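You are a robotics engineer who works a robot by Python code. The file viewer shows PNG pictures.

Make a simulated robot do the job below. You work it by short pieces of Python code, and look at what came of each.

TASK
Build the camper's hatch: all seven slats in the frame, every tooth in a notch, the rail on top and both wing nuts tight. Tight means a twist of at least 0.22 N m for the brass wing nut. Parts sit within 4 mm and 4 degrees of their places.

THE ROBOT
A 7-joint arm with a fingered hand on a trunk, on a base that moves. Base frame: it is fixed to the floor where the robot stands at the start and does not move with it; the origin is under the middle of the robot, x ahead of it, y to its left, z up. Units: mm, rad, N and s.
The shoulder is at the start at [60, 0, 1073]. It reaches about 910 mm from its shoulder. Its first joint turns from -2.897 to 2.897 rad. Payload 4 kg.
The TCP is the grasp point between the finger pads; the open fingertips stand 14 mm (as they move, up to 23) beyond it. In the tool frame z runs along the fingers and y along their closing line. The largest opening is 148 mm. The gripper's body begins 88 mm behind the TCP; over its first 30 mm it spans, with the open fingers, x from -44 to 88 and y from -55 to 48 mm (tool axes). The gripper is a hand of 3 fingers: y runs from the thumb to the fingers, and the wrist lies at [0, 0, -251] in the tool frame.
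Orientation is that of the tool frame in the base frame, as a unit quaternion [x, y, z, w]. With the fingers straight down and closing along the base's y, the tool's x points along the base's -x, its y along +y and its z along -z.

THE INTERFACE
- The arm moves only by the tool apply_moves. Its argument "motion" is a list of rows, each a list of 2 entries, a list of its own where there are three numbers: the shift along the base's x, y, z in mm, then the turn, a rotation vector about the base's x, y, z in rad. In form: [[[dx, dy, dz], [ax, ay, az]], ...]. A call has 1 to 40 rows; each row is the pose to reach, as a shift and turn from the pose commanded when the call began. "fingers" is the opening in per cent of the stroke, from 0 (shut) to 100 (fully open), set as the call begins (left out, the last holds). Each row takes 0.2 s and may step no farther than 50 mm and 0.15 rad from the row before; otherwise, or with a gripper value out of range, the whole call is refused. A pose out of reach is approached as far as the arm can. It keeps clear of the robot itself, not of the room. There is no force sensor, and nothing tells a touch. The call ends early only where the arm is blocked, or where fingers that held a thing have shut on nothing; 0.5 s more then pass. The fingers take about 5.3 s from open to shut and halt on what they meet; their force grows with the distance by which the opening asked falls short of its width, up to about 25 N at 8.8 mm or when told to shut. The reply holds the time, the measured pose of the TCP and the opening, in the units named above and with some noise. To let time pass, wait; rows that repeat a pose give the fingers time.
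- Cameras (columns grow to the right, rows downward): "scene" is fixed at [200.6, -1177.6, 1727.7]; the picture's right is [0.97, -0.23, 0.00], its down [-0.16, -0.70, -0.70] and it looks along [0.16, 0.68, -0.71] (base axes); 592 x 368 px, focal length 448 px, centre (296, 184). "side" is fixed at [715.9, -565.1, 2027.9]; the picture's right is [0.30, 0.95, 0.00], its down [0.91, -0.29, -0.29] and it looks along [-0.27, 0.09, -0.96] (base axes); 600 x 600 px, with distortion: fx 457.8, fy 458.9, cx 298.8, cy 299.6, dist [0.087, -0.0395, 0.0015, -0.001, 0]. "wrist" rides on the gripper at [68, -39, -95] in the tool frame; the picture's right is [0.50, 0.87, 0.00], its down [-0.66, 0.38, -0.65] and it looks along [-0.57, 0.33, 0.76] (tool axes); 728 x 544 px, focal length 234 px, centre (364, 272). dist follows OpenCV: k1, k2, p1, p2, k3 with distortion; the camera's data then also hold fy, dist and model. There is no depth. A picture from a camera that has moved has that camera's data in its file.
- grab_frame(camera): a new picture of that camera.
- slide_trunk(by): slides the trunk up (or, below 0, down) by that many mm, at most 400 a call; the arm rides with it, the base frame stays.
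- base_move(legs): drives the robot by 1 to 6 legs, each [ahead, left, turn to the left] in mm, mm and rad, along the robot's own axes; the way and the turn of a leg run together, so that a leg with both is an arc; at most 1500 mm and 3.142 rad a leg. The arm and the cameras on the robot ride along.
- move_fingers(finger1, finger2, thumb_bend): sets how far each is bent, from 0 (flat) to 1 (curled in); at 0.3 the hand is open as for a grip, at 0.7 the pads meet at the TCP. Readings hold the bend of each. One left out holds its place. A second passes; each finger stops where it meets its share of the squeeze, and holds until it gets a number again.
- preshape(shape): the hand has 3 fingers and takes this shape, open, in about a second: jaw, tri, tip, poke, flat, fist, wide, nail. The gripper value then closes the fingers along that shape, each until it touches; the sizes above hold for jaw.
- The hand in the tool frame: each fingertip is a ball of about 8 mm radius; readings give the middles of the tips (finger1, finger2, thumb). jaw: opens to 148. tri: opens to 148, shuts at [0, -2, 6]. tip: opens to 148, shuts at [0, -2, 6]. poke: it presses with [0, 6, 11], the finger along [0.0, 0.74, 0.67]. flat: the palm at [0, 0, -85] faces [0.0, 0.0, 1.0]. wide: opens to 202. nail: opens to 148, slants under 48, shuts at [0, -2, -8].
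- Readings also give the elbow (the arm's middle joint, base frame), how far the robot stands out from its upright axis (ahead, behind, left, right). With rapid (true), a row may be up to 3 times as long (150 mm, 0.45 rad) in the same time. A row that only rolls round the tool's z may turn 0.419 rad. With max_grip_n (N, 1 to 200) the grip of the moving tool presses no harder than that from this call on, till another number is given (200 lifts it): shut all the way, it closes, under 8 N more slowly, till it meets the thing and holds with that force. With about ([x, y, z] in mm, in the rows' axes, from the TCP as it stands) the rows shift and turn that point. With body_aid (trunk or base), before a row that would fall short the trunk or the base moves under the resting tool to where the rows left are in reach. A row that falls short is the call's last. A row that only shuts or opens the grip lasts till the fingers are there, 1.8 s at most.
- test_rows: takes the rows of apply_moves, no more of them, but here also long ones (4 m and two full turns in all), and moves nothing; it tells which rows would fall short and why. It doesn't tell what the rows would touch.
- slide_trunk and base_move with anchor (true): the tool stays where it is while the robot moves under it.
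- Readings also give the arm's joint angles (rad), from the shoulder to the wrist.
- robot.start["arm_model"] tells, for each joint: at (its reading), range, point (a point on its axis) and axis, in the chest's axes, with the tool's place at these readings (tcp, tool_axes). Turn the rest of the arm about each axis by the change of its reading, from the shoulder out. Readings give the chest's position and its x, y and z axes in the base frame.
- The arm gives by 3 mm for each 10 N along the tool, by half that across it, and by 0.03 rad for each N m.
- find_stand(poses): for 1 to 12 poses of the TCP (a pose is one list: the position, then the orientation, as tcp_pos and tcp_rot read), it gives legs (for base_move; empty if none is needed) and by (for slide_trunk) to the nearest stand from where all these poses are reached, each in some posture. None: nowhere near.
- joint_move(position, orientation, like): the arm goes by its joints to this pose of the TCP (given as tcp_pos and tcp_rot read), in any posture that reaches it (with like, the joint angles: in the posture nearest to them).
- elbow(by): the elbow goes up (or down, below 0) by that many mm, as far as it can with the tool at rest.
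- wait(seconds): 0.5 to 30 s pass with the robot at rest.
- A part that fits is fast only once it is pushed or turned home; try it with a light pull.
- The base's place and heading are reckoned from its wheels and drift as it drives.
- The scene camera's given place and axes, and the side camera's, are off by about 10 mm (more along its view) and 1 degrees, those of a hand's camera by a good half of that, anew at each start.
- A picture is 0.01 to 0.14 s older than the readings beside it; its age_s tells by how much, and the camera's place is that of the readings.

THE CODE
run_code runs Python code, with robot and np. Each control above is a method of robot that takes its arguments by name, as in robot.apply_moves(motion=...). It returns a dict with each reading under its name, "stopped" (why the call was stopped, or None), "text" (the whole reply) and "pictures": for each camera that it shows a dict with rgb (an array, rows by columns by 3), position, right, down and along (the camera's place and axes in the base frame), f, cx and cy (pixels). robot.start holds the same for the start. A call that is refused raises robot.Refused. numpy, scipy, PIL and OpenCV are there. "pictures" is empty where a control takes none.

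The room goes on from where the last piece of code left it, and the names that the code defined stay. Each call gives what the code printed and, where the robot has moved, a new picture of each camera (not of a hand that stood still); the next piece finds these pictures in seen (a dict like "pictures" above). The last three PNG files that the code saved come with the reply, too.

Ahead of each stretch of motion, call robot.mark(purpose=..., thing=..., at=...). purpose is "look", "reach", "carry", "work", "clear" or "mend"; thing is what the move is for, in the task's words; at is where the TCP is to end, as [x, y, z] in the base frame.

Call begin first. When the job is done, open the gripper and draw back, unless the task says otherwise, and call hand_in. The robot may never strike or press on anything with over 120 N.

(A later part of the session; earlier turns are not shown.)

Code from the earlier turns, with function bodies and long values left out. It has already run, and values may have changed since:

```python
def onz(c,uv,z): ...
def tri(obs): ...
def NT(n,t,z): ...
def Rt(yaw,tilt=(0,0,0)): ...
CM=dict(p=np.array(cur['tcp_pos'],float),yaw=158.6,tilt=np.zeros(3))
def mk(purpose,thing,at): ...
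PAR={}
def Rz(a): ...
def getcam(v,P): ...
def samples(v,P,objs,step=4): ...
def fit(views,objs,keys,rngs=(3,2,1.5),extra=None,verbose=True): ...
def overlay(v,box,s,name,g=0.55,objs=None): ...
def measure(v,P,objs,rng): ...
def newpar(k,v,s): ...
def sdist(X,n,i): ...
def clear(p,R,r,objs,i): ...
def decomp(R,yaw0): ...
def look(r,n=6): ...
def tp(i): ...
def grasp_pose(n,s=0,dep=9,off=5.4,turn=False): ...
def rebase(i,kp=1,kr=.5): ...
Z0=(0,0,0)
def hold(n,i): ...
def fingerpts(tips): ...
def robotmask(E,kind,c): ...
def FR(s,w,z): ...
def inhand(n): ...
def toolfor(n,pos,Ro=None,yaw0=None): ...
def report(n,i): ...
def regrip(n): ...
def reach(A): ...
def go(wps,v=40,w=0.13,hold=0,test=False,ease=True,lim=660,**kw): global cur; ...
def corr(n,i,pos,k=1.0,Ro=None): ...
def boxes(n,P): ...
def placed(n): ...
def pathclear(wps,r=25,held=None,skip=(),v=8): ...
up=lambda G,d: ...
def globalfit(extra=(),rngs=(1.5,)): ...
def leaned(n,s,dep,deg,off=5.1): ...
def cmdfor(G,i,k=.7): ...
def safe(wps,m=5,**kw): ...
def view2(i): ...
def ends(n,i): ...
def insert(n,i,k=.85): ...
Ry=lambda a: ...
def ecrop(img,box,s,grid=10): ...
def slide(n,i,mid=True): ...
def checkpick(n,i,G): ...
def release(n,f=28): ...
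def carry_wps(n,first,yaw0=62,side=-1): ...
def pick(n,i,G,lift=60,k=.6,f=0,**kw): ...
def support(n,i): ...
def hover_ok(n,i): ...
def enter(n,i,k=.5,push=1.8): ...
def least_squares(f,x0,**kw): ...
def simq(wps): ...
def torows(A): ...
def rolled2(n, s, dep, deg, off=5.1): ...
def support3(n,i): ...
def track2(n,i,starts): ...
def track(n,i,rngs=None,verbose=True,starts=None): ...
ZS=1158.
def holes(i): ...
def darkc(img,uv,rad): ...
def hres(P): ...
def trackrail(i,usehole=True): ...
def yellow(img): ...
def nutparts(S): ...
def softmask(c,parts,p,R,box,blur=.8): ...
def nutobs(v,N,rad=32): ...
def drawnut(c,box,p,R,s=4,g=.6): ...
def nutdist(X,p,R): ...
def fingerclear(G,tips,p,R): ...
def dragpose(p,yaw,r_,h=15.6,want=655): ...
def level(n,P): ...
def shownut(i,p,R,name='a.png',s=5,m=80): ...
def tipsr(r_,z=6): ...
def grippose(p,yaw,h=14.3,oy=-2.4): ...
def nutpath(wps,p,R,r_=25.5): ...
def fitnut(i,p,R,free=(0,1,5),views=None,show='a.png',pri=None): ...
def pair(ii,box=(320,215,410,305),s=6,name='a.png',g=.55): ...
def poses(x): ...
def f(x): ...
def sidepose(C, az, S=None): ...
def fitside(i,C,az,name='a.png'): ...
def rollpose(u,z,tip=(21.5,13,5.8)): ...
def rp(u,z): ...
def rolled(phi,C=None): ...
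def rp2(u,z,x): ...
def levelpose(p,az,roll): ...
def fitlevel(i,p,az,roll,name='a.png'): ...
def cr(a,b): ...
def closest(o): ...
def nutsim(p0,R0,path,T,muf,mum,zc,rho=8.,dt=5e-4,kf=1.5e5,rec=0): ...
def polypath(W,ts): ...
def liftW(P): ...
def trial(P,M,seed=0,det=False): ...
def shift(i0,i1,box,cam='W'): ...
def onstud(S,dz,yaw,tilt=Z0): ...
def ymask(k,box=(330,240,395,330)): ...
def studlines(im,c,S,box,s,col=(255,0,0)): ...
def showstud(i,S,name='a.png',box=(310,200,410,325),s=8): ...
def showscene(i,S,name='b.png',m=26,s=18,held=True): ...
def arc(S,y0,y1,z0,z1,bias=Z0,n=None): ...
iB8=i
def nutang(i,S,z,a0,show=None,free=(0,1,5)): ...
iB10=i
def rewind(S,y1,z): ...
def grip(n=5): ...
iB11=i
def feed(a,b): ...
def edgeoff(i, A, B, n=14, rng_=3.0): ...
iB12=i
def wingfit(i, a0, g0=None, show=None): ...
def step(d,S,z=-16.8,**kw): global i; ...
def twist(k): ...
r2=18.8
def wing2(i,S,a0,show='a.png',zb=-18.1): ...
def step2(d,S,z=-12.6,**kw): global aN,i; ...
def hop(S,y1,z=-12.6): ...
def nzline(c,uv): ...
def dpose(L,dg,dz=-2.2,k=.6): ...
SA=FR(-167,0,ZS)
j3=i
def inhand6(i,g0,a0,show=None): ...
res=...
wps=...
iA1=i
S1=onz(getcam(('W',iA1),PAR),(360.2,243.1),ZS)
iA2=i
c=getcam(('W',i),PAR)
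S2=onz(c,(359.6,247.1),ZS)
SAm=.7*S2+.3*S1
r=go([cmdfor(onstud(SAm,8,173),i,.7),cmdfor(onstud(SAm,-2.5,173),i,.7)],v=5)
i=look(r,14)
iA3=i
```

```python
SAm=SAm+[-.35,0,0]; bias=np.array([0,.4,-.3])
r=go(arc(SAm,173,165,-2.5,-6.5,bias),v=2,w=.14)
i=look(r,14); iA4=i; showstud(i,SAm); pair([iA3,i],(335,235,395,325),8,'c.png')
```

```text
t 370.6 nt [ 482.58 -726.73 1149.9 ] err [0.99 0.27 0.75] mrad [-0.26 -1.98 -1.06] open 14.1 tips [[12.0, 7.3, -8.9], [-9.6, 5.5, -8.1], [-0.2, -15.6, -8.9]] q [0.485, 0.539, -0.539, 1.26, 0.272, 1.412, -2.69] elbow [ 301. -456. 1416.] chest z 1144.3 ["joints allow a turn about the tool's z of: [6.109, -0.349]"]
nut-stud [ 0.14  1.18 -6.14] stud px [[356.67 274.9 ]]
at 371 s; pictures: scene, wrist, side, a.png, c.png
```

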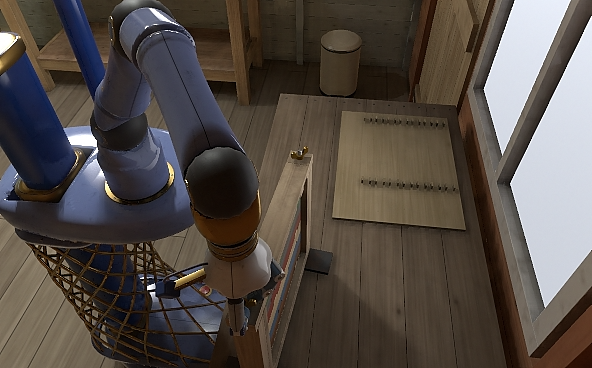

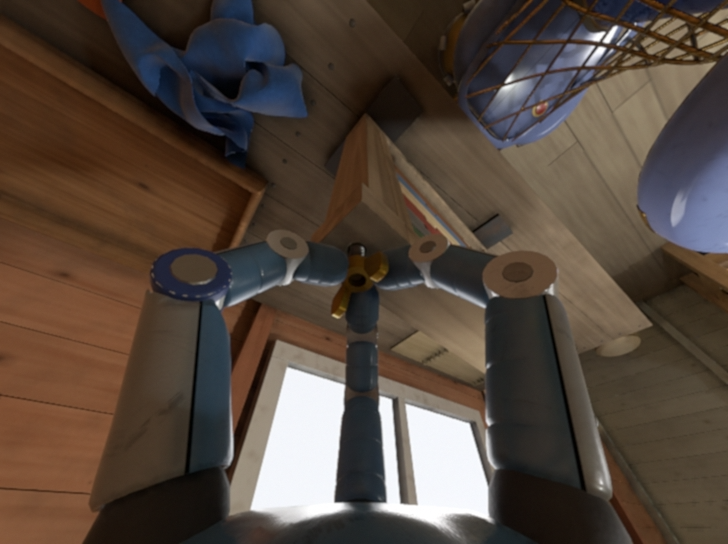

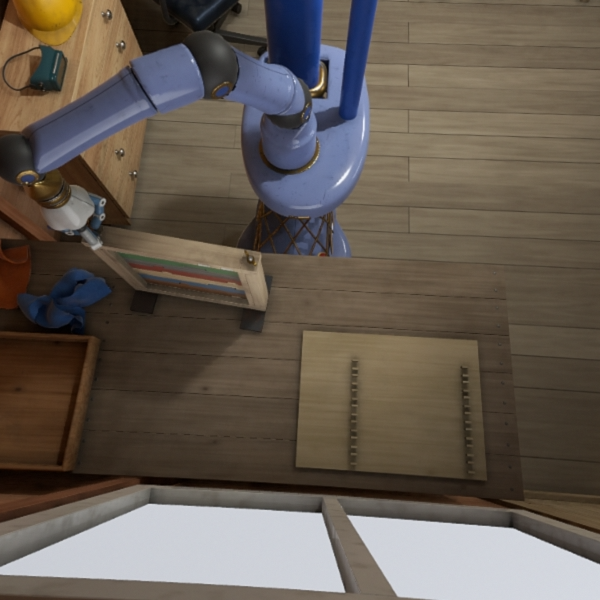

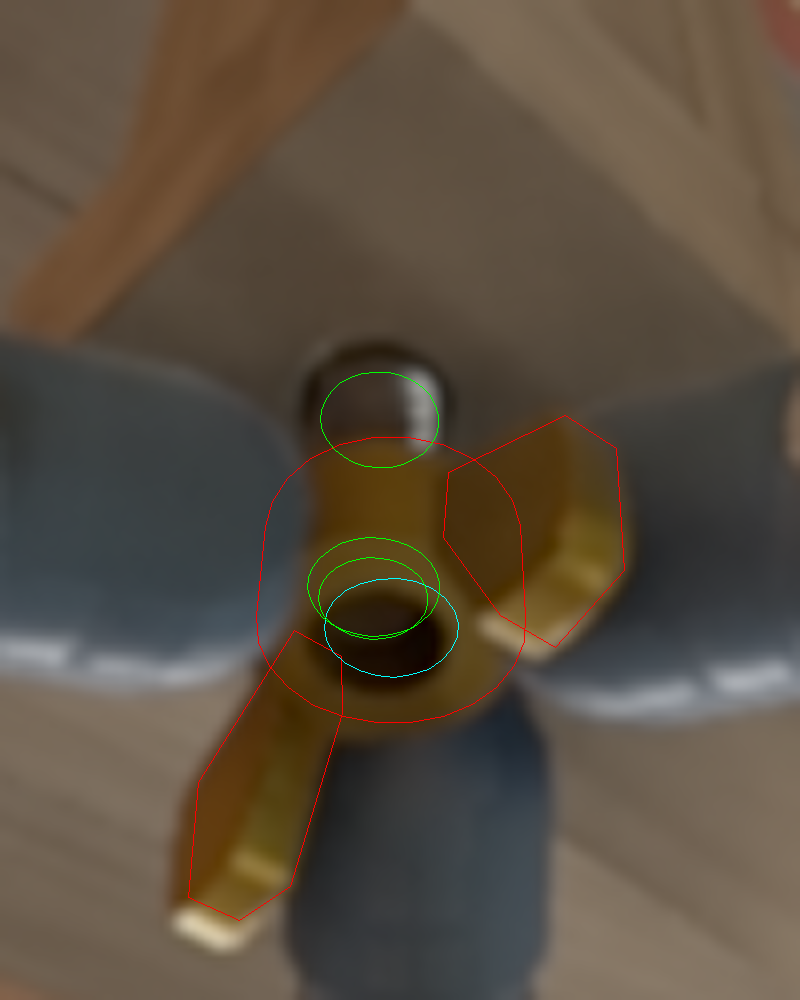

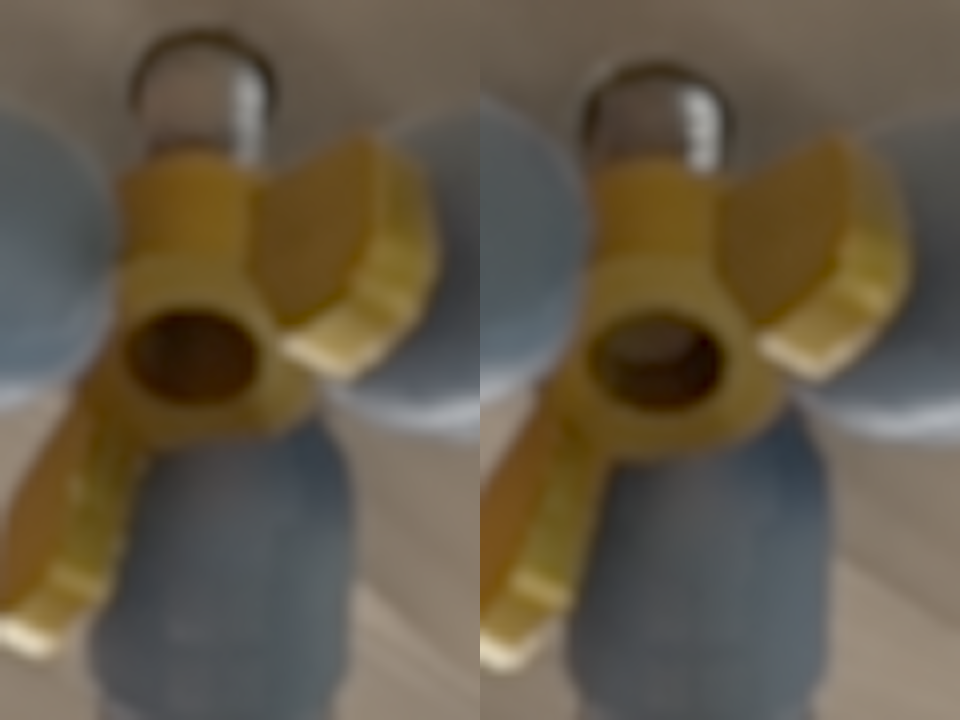

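```python
bias=np.array([0,-.3,-.3]); gp=np.array([.9,-2.6,-2.7])
r=go(arc(SAm,165,163,-6,-14.4,bias),v=2.5,w=.14); iA5=look(r,8)
mk('work','wing nut',SAm-[0,0,18]); gp=np.array([0,-2.3,-2.7]); bias=np.array([0,0,-.3])
r=go(arc(SAm,163,-186,-14.4,-15.2,bias),w=.33)
i=look(r,14); iA6=i; showstud(i,SAm); pair([iA5,iB8,iB10,i],(335,235,390,330),7,'c.png'); print(wingfit(i,6))
```

```text
t 371.8 nt [ 481.72 -728.12 1141.7 ] err [-0.11 -0.1   1.1 ] mrad [ 1.68 -2.27  1.6 ] open 13.9 tips [[10.7, 5.9, -9.1], [-10.9, 6.5, -8.8], [-0.2, -15.6, -8.9]] q [0.482, 0.545, -0.543, 1.278, 0.278, 1.391, -2.662] elbow [ 302. -457. 1416.] chest z 1144.3 ["joints allow a turn about the tool's z of: [6.109, -0.349]"]
t 376.4 nt [ 478.48 -726.36 1139.5 ] err [-1.13  2.34 -0.3 ] mrad [-3.89  2.21 -3.28] open 13.2 tips [[10.6, 5.9, -8.9], [-10.3, 6.9, -8.5], [0.2, -16.9, -8.2]] q [0.112, 1.07, -1.662, 1.29, 1.105, 1.775, 2.971] elbow [ 422. -417. 1306.] chest z 1143.7 ["joints allow a turn about the tool's z of: [0.0, -6.283]"]
nut-stud [ -0.47   1.86 -14.77] stud px [[353.58 290.48]]
(np.float64(12.044489219470515), array([-1.8 , -3.04]))
at 376 s; pictures: scene, wrist, side, a.png, c.png
```

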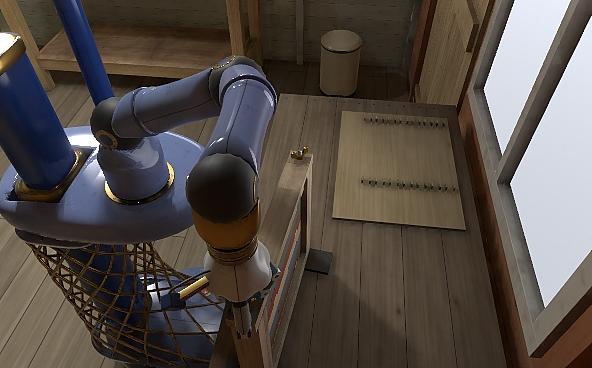

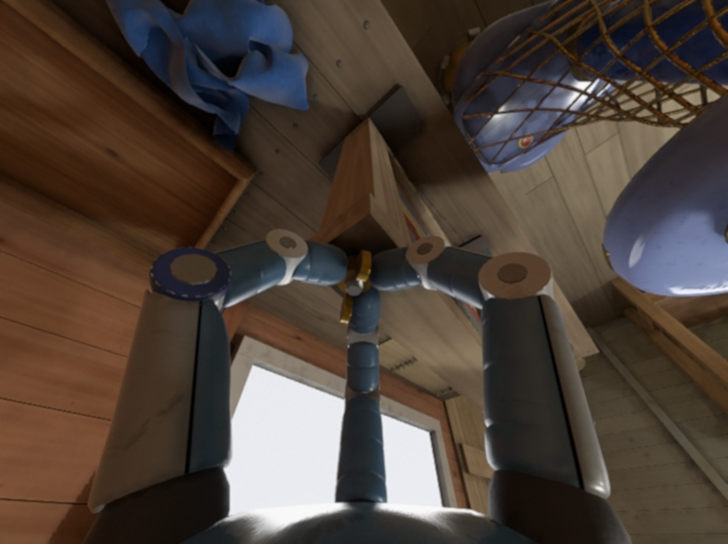

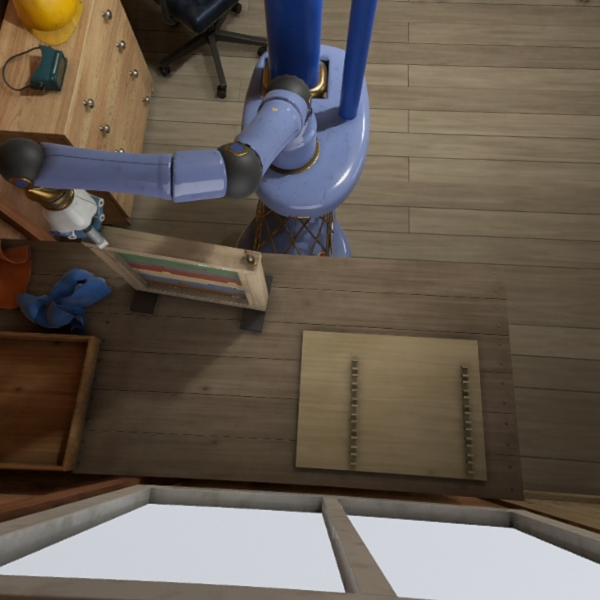

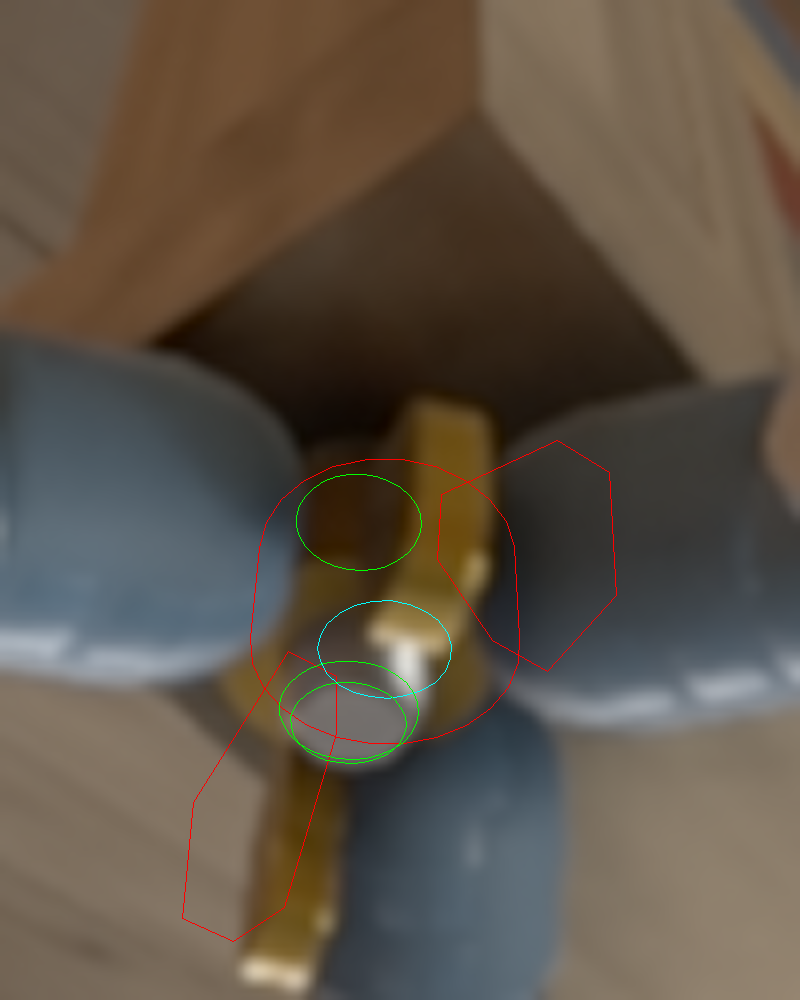

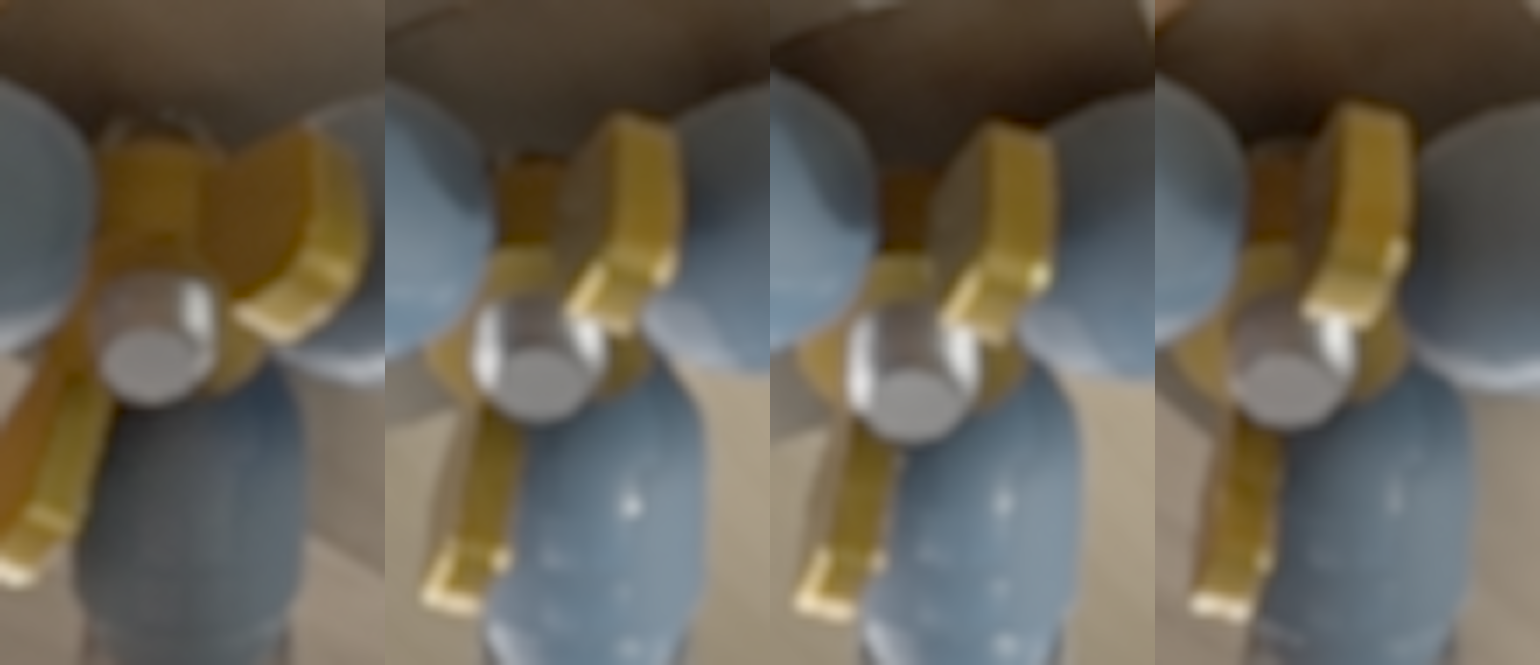

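```python
gp=np.array([-.8,-2.,-2.45]); bias=np.array([0,-.2,-.1]); SAm=SAm+[.1,.3,0]; hs_=[iA6]
for z0,z1 in ((-14.6,-15.8),(-15.8,-16.6)):
    rewind(SAm,174,z0); grip(5)
    r=go(arc(SAm,174,-185,z0,z1,bias),w=.4)
    i=look(r,12); hs_.append(i); print('   lag',wingfit(i,8))
    try: feed(hs_[-2],i)
    except Exception as e: print('feed?')
pair(hs_+[iB11,iB12],(335,235,390,330),6,'c.png')
```

```text
t 377.6 nt [ 478.54 -726.23 1139.3 ] err [-1.03  2.44 -0.5 ] mrad [-1.89  2.1   0.71] open 46.3 tips [[24.7, 14.2, -7.0], [-25.5, 15.6, -9.0], [-0.2, -30.6, -8.1]] q [0.113, 1.07, -1.658, 1.288, 1.103, 1.775, 2.967] elbow [ 420. -416. 1308.] chest z 1143.6 ["joints allow a turn about the tool's z of: [0.0, -6.283]"]
t 381.7 nt [ 479.14 -727.82 1141.6 ] err [-0.3   0.85  0.75] mrad [0.1  2.   0.71] open 40.2 tips [[24.7, 14.2, -7.0], [-24.7, 14.1, -8.1], [-0.2, -30.6, -8.1]] q [0.506, 0.538, -0.506, 1.278, 0.255, 1.389, -2.84] elbow [ 302. -456. 1416.] chest z 1143.6 ["joints allow a turn about the tool's z of: [6.283, -0.175]"]
t 383.6 nt [ 479.17 -727.6  1141.4 ] err [-0.2   1.05  0.55] mrad [0.1  2.   0.71] open 10.5 tips [[8.8, 6.3, -8.9], [-10.0, 8.2, -6.6], [-0.3, -15.8, -7.7]] q [0.506, 0.538, -0.506, 1.278, 0.253, 1.389, -2.841] elbow [ 302. -456. 1416.] chest z 1143.5 ["joints allow a turn about the tool's z of: [6.283, -0.175]"]
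t 387.6 nt [ 480.03 -726.2  1139.7 ] err [1.14 2.06 0.05] mrad [-4.17 -3.82  3.23] open 10.5 tips [[9.2, 5.3, -7.4], [-10.0, 6.7, -6.2], [-0.4, -17.0, -7.5]] q [0.117, 1.075, -1.665, 1.292, 1.115, 1.778, 2.939] elbow [ 424. -419. 1305.] chest z 1144.1 ["joints allow a turn about the tool's z of: [0.0, -6.283]"]
   lag (np.float64(16.05019979929451), array([-2.06, -2.97]))
stud (array([-0.29,  1.93]), 0.992) wing (array([-2.87,  0.1 ]), 0.983) far (array([ 1.77, -0.02]), 0.983) feed mm 1.2038216560509554
t 389.3 nt [ 477.88 -727.87 1140.2 ] err [-1.46  1.26  0.55] mrad [-4.08 -1.82  7.23] open 42.6 tips [[25.1, 15.0, -8.4], [-25.5, 14.6, -8.8], [0.7, -29.6, -8.5]] q [0.119, 1.075, -1.663, 1.288, 1.114, 1.778, 2.937] elbow [ 424. -418. 1304.] chest z 1144.1 ["joints allow a turn about the tool's z of: [0.0, -6.283]"]
t 393.4 nt [ 478.9  -728.02 1140.8 ] err [-0.6   0.75  1.15] mrad [-0.21 -3.99  2.71] open 42.6 tips [[25.1, 15.0, -8.4], [-25.5, 14.6, -8.8], [0.2, -30.1, -8.7]] q [0.504, 0.534, -0.506, 1.285, 0.258, 1.384, -2.845] elbow [ 298. -458. 1417.] chest z 1143.4 ["joints allow a turn about the tool's z of: [6.283, -0.175]"]
t 395.5 nt [ 478.73 -727.01 1139.7 ] err [-0.4   1.75  0.05] mrad [ 1.89 -2.1   0.71] open 16.7 tips [[9.1, 5.9, -8.0], [-16.1, 10.3, -9.1], [-0.3, -17.1, -7.5]] q [0.504, 0.536, -0.508, 1.285, 0.257, 1.384, -2.841] elbow [ 297. -459. 1417.] chest z 1143.4 ["joints allow a turn about the tool's z of: [6.283, -0.175]"]
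t 399.6 nt [ 478.52 -727.31 1138.3 ] err [-0.66  1.56 -0.55] mrad [-3.91  2.17 -4.76] open 13.6 tips [[8.5, 5.2, -7.8], [-14.0, 9.4, -8.0], [0.4, -15.8, -7.7]] q [0.115, 1.077, -1.667, 1.293, 1.112, 1.778, 2.944] elbow [ 421. -420. 1305.] chest z 1143.8 ["joints allow a turn about the tool's z of: [0.0, -6.283]"]
   lag (np.float64(18.919600108118765), array([-2.  , -3.23]))
stud (array([-0.37,  1.82]), 0.98) wing (array([-2.19, -0.44]), 0.967) far (array([ 0.95, -0.35]), 0.966) feed mm 1.4108280254777068
at 400 s; pictures: scene, wrist, side, c.png
```

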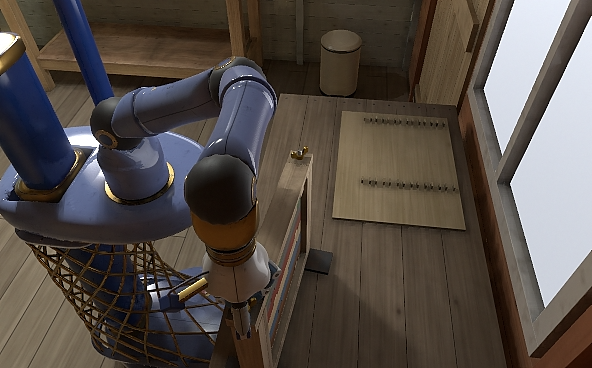

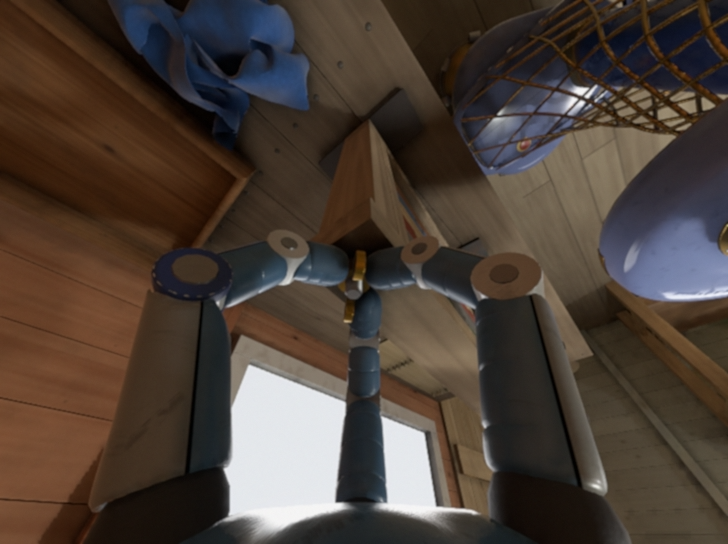

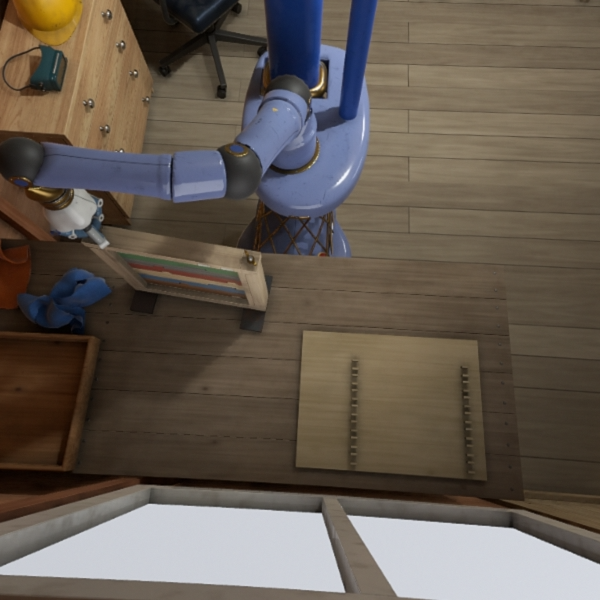

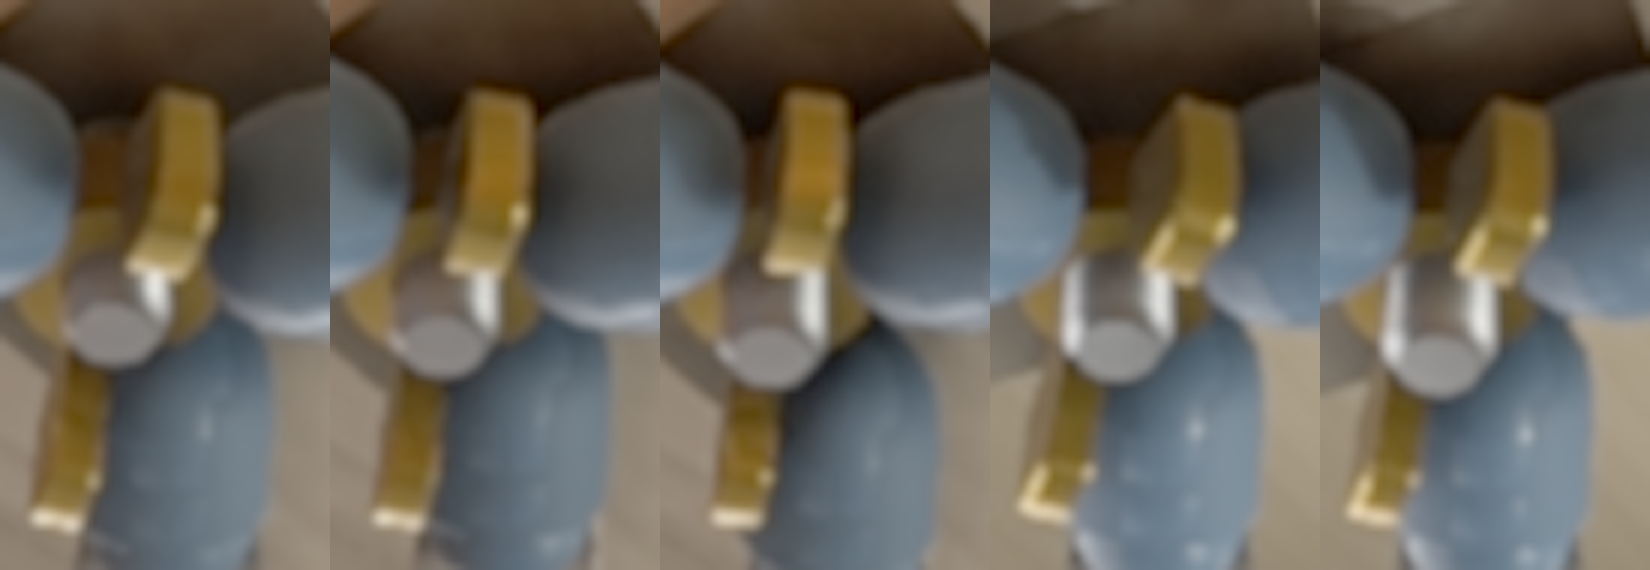

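```python
gp=np.array([-1.3,-2.,-2.45]); bias=np.array([0,-.6,-.1])
rewind(SAm,178,-16.6); grip(5)
r=go(arc(SAm,178,-185,-16.6,-16.9,bias),w=.4)
i=look(r,12); hs_.append(i); print('   lag',wingfit(i,12)); feed(hs_[-2],i); twist(i); aN=wing2(i,SAm,-165)
pair(hs_[-3:]+[iB12],(335,235,390,330),6,'c.png')
```

```text
t 401.1 nt [ 479.48 -726.73 1140.  ] err [0.44 1.76 1.15] mrad [-3.91  2.17  1.23] open 42.0 tips [[25.7, 15.5, -8.1], [-25.9, 16.0, -7.9], [0.9, -30.1, -7.9]] q [0.115, 1.075, -1.663, 1.288, 1.11, 1.778, 2.943] elbow [ 421. -420. 1305.] chest z 1143.8 ["joints allow a turn about the tool's z of: [0.0, -6.283]"]
t 405.1 nt [ 478.   -728.47 1139.5 ] err [-0.96  1.08  0.65] mrad [0.   0.   0.91] open 42.0 tips [[25.6, 14.2, -8.1], [-25.2, 15.3, -7.9], [-0.4, -29.0, -8.0]] q [0.508, 0.538, -0.506, 1.286, 0.255, 1.381, -2.916] elbow [ 302. -456. 1415.] chest z 1143.5 ["joints allow a turn about the tool's z of: [6.283, -0.175]"]
t 407.1 nt [ 478.72 -728.41 1138.9 ] err [-0.26  0.88  0.05] mrad [ 0.    0.   -1.09] open 20.8 tips [[9.5, 5.3, -7.3], [-16.1, 8.0, -8.8], [0.3, -24.1, -8.2]] q [0.508, 0.539, -0.506, 1.283, 0.257, 1.382, -2.913] elbow [ 301. -460. 1417.] chest z 1143.5 ["joints allow a turn about the tool's z of: [6.283, -0.175]"]
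t 411.1 nt [ 479.77 -729.19 1137.9 ] err [ 0.33 -0.28 -0.65] mrad [-2.09 -1.91 -0.76] open 19.9 tips [[10.5, 6.0, -7.9], [-15.5, 8.7, -8.9], [0.3, -24.1, -8.2]] q [0.12, 1.077, -1.66, 1.288, 1.114, 1.778, 2.944] elbow [ 422. -420. 1307.] chest z 1143.1 ["joints allow a turn about the tool's z of: [0.0, -6.283]"]
   lag (np.float64(47.222285851411065), array([ -1.07, -10.72]))
Traceback (most recent call last):
  File "code152", line 4, in <module>
    i=look(r,12); hs_.append(i); print('   lag',wingfit(i,12)); feed(hs_[-2],i); twist(i); aN=wing2(i,SAm,-165)
                                                                ~~~~^^^^^^^^^^^
  File "code120", line 10, in feed
    s=shift(a,b,(347,286,365,302)); w=shift(a,b,(362,250,379,281)); f=shift(a,b,(337,316,354,327)); print('stud',s,'wing',w,'far',f,'feed mm',(s[0][1]-.5*(w[0][1]+f[0][1]))/1.57)
  File "code104", line 6, in shift
    cc,M=cv2.findTransformECC(a[box[1]:box[3],box[0]:box[2]].copy(),b,M,cv2.MOTION_TRANSLATION,(3,100,1e-6),None,1); return (M[:,2]-box[:2]).round(2),round(cc,3)
         ~~~~~~~~~~~~~~~~~~~~^^^^^^^^^^^^^^^^^^^^^^^^^^^^^^^^^^^^^^^^^^^^^^^^^^^^^^^^^^^^^^^^^^^^^^^^^^^^^^^^^^^^^^
cv2.error: OpenCV(4.12.0) /io/opencv/modules/video/src/ecc.cpp:589: error: (-7:Iterations do not converge) The algorithm stopped before its convergence. The correlation is going to be minimized. Images may be uncorrelated or non-overlapped in function 'findTransformECC'
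at 411 s; pictures: scene, wrist, side
```

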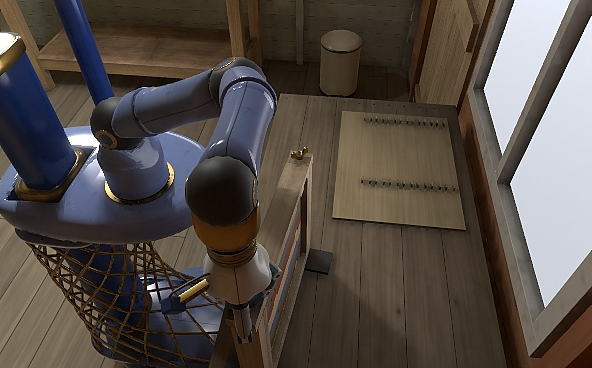

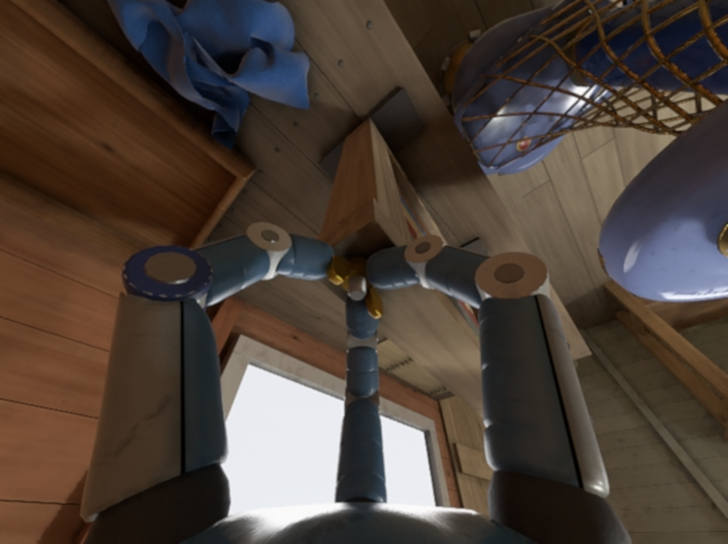

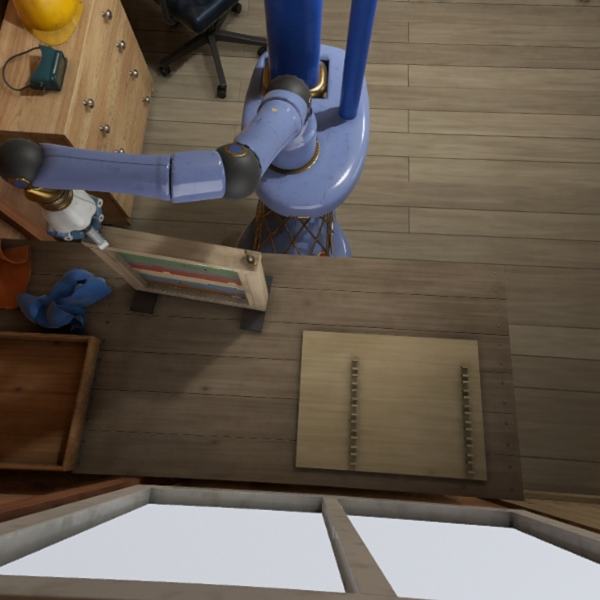

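```python
twist(i); aN=wing2(i,SAm,-118,zb=-17.7); pair([hs_[-2],i,iB12,104],(325,235,395,330),6,'c.png')
```

```text
131 yaw -185 twist mrad [-0.8 -0.2  0.7  0. ] side bend of tips [-0.1  0.2  0.3] err tool [-0.4  0.2  0.2]
   hand -185.0 nut -114.8 offset [ 0.39 -0.41]
at 411 s; pictures: a.png, c.png
```

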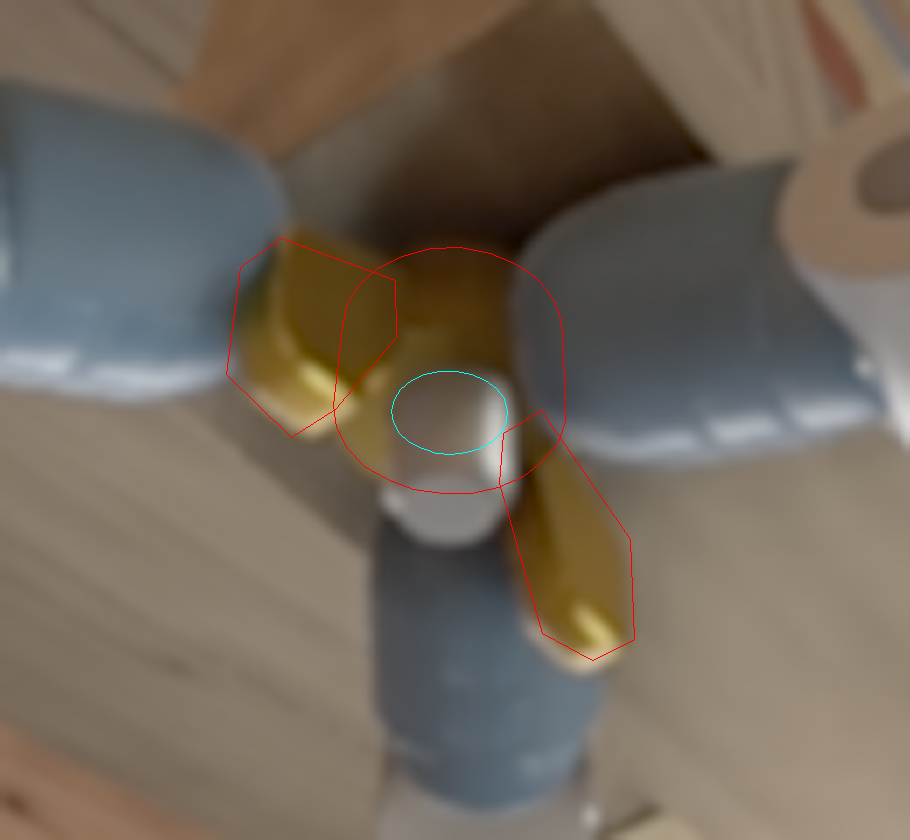

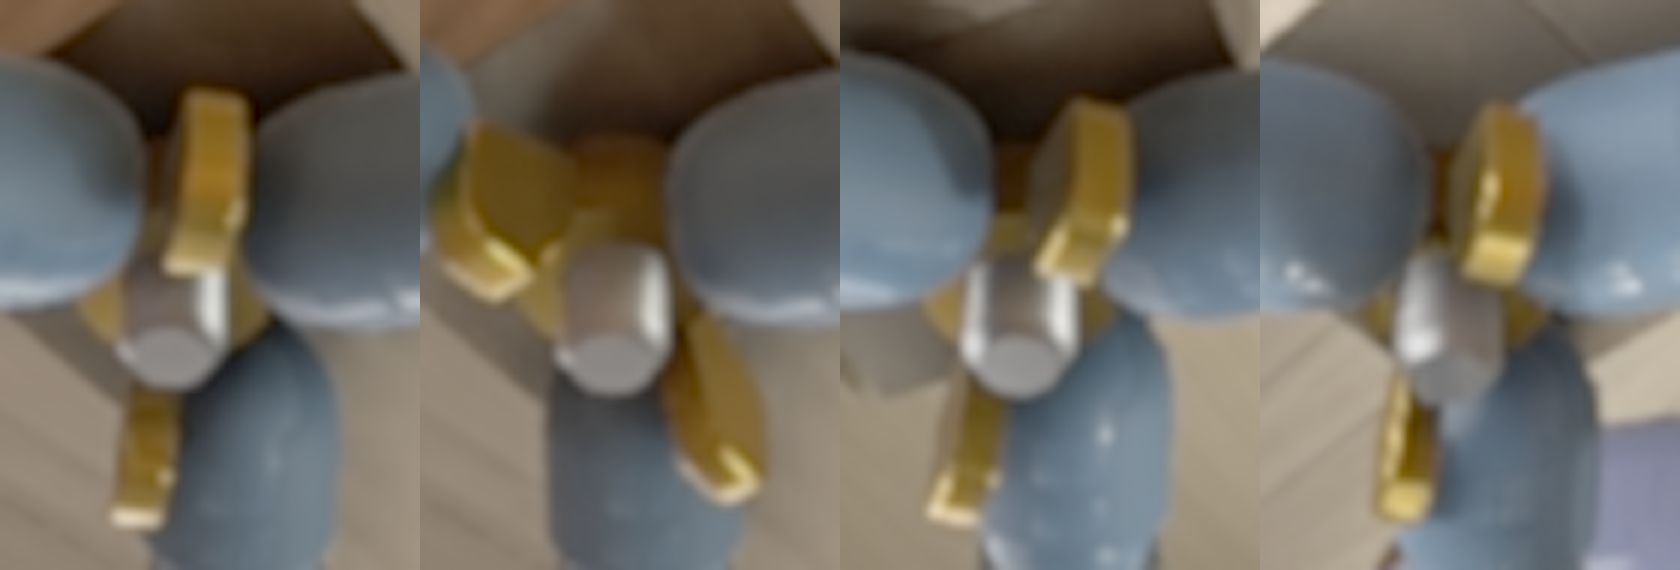

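```python
bias=np.array([0,-.4,-.1]); aN+=180; y1=aN+60-10; gp=np.array([0,0,-2.45])
rewind(SAm,y1,-15.5)
gp=np.array([0,.5*r2,-2.45]); G2=onstud(SAm,-12.8,y1)
r=go([(G2[0]+bias,y1,Z0),(onstud(SAm,-12.8,y1-5)[0]+bias,y1-5,Z0)],v=6,w=.05,fingers=(2*r2-16)/1.48,max_grip_n=200)
i=look(r,8); hist=[i]; aN=wing2(i,SAm,aN,show='b.png'); a1349=aN; twist(i)
assert abs(aN-(y1-50))<8
r=go(arc(SAm,CM['yaw'],CM['yaw']-95,-12.8,-12.8,bias,n=10),w=.145)
i=look(r,8); hist.append(i); aN=wing2(i,SAm,aN-78); twist(i); print('total',1349+a1349-aN)
```

```text
t 412.5 nt [ 479.27 -727.88 1138.8 ] err [0.33 1.12 0.25] mrad [-2.    0.09  1.23] open 46.2 tips [[25.8, 14.7, -7.9], [-25.0, 14.6, -8.9], [-0.3, -32.1, -7.6]] q [0.119, 1.075, -1.66, 1.292, 1.11, 1.777, 2.941] elbow [ 422. -420. 1307.] chest z 1143.1 ["joints allow a turn about the tool's z of: [0.0, -6.283]"]
t 416.0 nt [ 480.08 -730.57 1141.9 ] err [-0.99  0.23  1.95] mrad [ 2.14  3.38 -0.47] open 42.5 tips [[25.3, 15.0, -7.8], [-25.8, 14.7, -7.5], [-0.3, -29.2, -8.2]] q [0.372, 0.6, -0.754, 1.267, 0.401, 1.424, -1.909] elbow [ 321. -443. 1407.] chest z 1142.7 ["joints allow a turn about the tool's z of: [5.236, -1.222]"]
t 417.7 nt [ 472.72 -736.25 1143.9 ] err [-1.06  0.77  1.25] mrad [ 1.64 -1.15  4.67] open 21.2 tips [[16.0, 9.5, -7.7], [-16.4, 8.8, -7.7], [0.1, -19.0, -7.8]] q [0.382, 0.602, -0.768, 1.264, 0.408, 1.431, -1.85] elbow [ 322. -449. 1406.] chest z 1142.7 ["joints allow a turn about the tool's z of: [5.236, -1.222]"]
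   hand 110.51 nut 64.4 offset [0.48 1.54]
132 yaw 110 twist mrad [4.7 6.4 5.9 5.7] side bend of tips [0.2 0.6 0.1] err tool [ 1.6 -0.5 -1.2]
t 420.9 nt [ 475.74 -722.8  1142.8 ] err [ 0.18 -0.05  0.15] mrad [ 1.72  2.25 -0.28] open 22.0 tips [[17.4, 9.7, -8.2], [-16.4, 8.8, -7.7], [0.1, -19.0, -7.8]] q [0.187, 0.707, -1.117, 1.302, 0.623, 1.499, -0.309] elbow [ 352. -423. 1391.] chest z 1142.6 ["joints allow a turn about the tool's z of: [3.491, -2.967]"]
   hand 15.14 nut -15.4 offset [-1.45  1.3 ]
133 yaw 15 twist mrad [-0.3 -1.6 -0.9 -0.9] side bend of tips [-0.3  0.6  0.1] err tool [-0.3 -0.4 -0.9]
total 1428.8520379919976
at 421 s; pictures: scene, wrist, side, b.png, a.png
```

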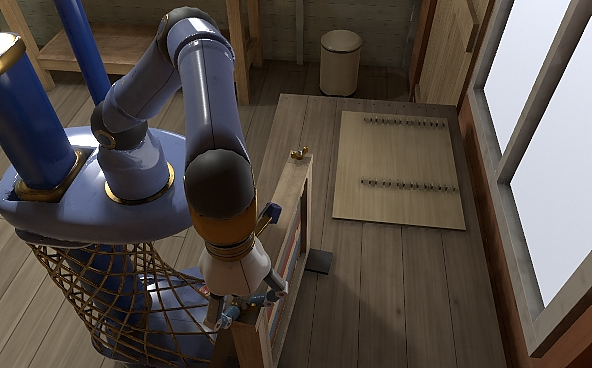

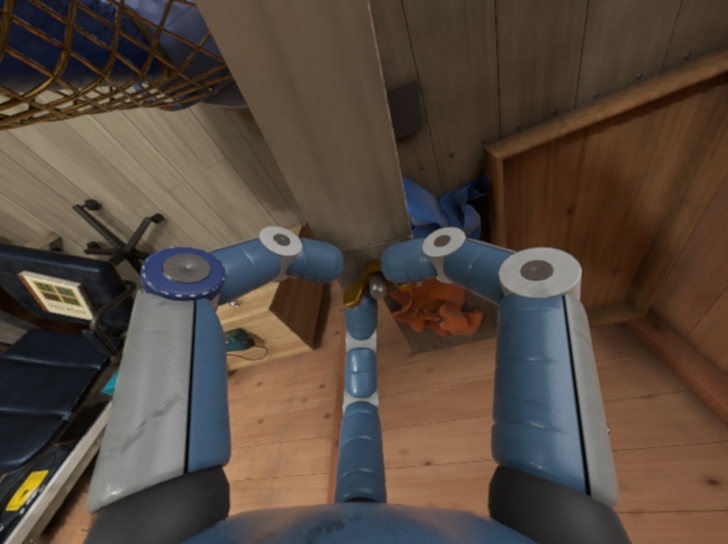

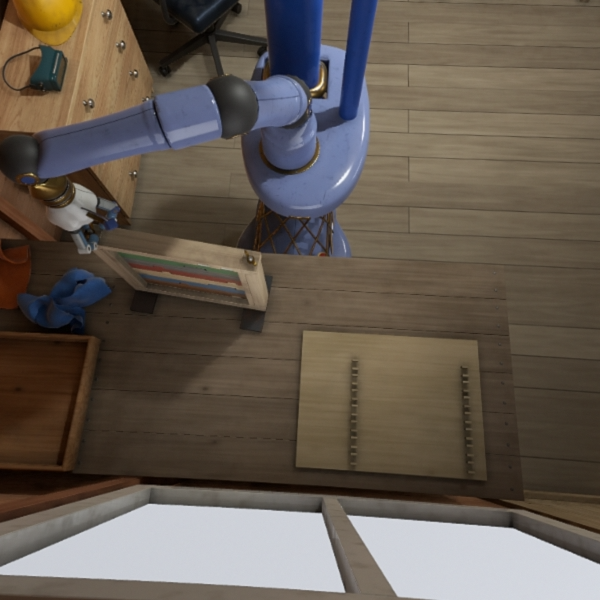

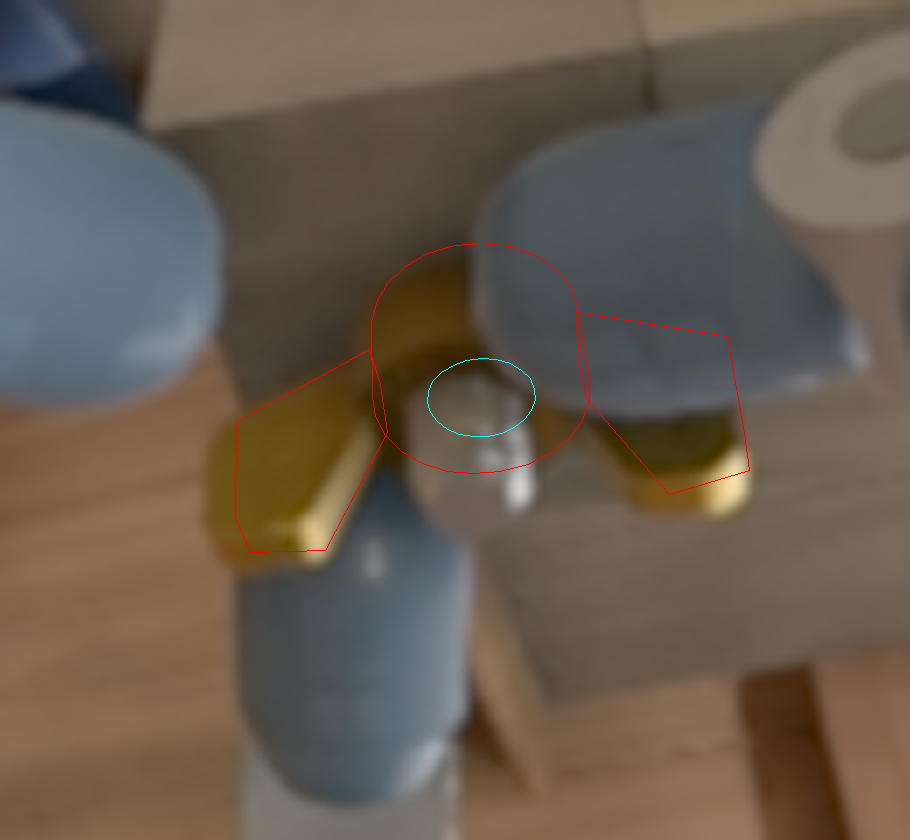

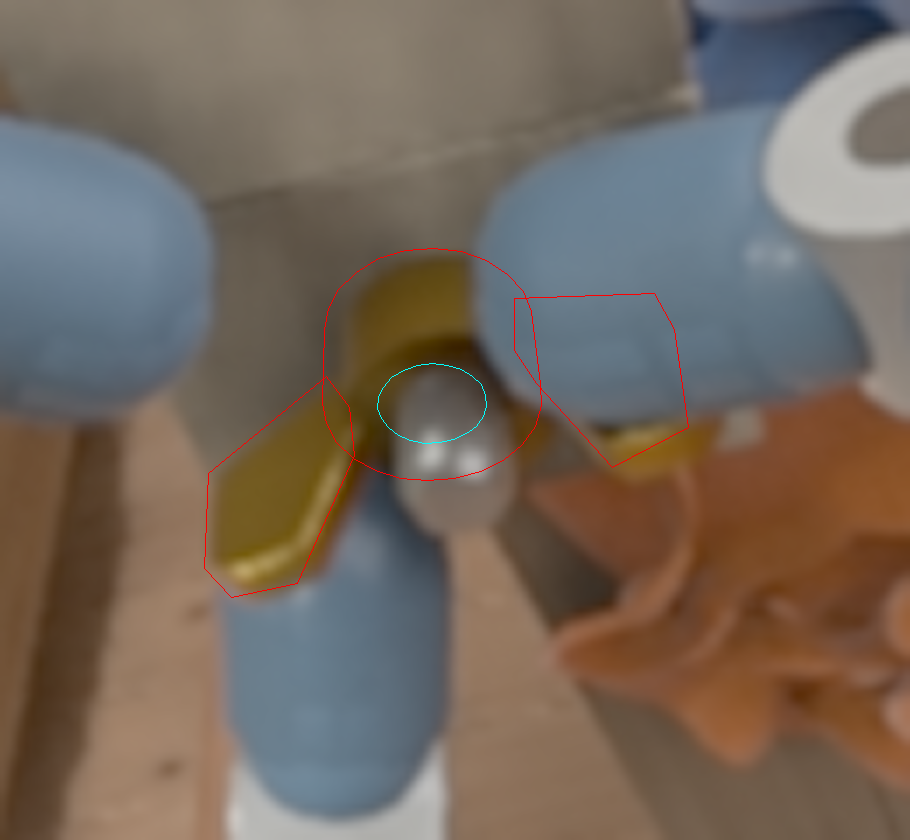

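```python
def step3(d,w=.12):
    global i,aN
    r=go(arc(SAm,CM['yaw'],CM['yaw']-d,-12.8,-12.8,bias,n=max(1,int(d/8))),w=w,ease=False)
    i=look(r,10); hist.append(i); aN=wing2(i,SAm,aN-d*.8); twist(i); print('total',1349+a1349-aN); pair(hist[-3:],(325,225,445,350),4,'c.png')
step3(72)
```

```text
t 423.6 nt [ 485.12 -721.59 1143.4 ] err [-0.95  1.68  0.75] mrad [4.61 4.33 6.08] open 22.5 tips [[16.6, 7.0, -9.6], [-15.8, 11.0, -8.5], [0.1, -19.0, -7.8]] q [0.126, 0.855, -1.346, 1.271, 0.822, 1.606, 0.853] elbow [ 388. -415. 1357.] chest z 1143.1 ["joints allow a turn about the tool's z of: [2.269, -4.189]"]
   hand -56.44 nut -82.3 offset [-1.24  1.49]
134 yaw -57 twist mrad [6.1 7.  6.6 6.5] side bend of tips [-2.2 -1.6  0.1] err tool [-2.2  0.  -0.5]
total 1495.7062412236535
at 424 s; pictures: scene, wrist, side, a.png, c.png
```

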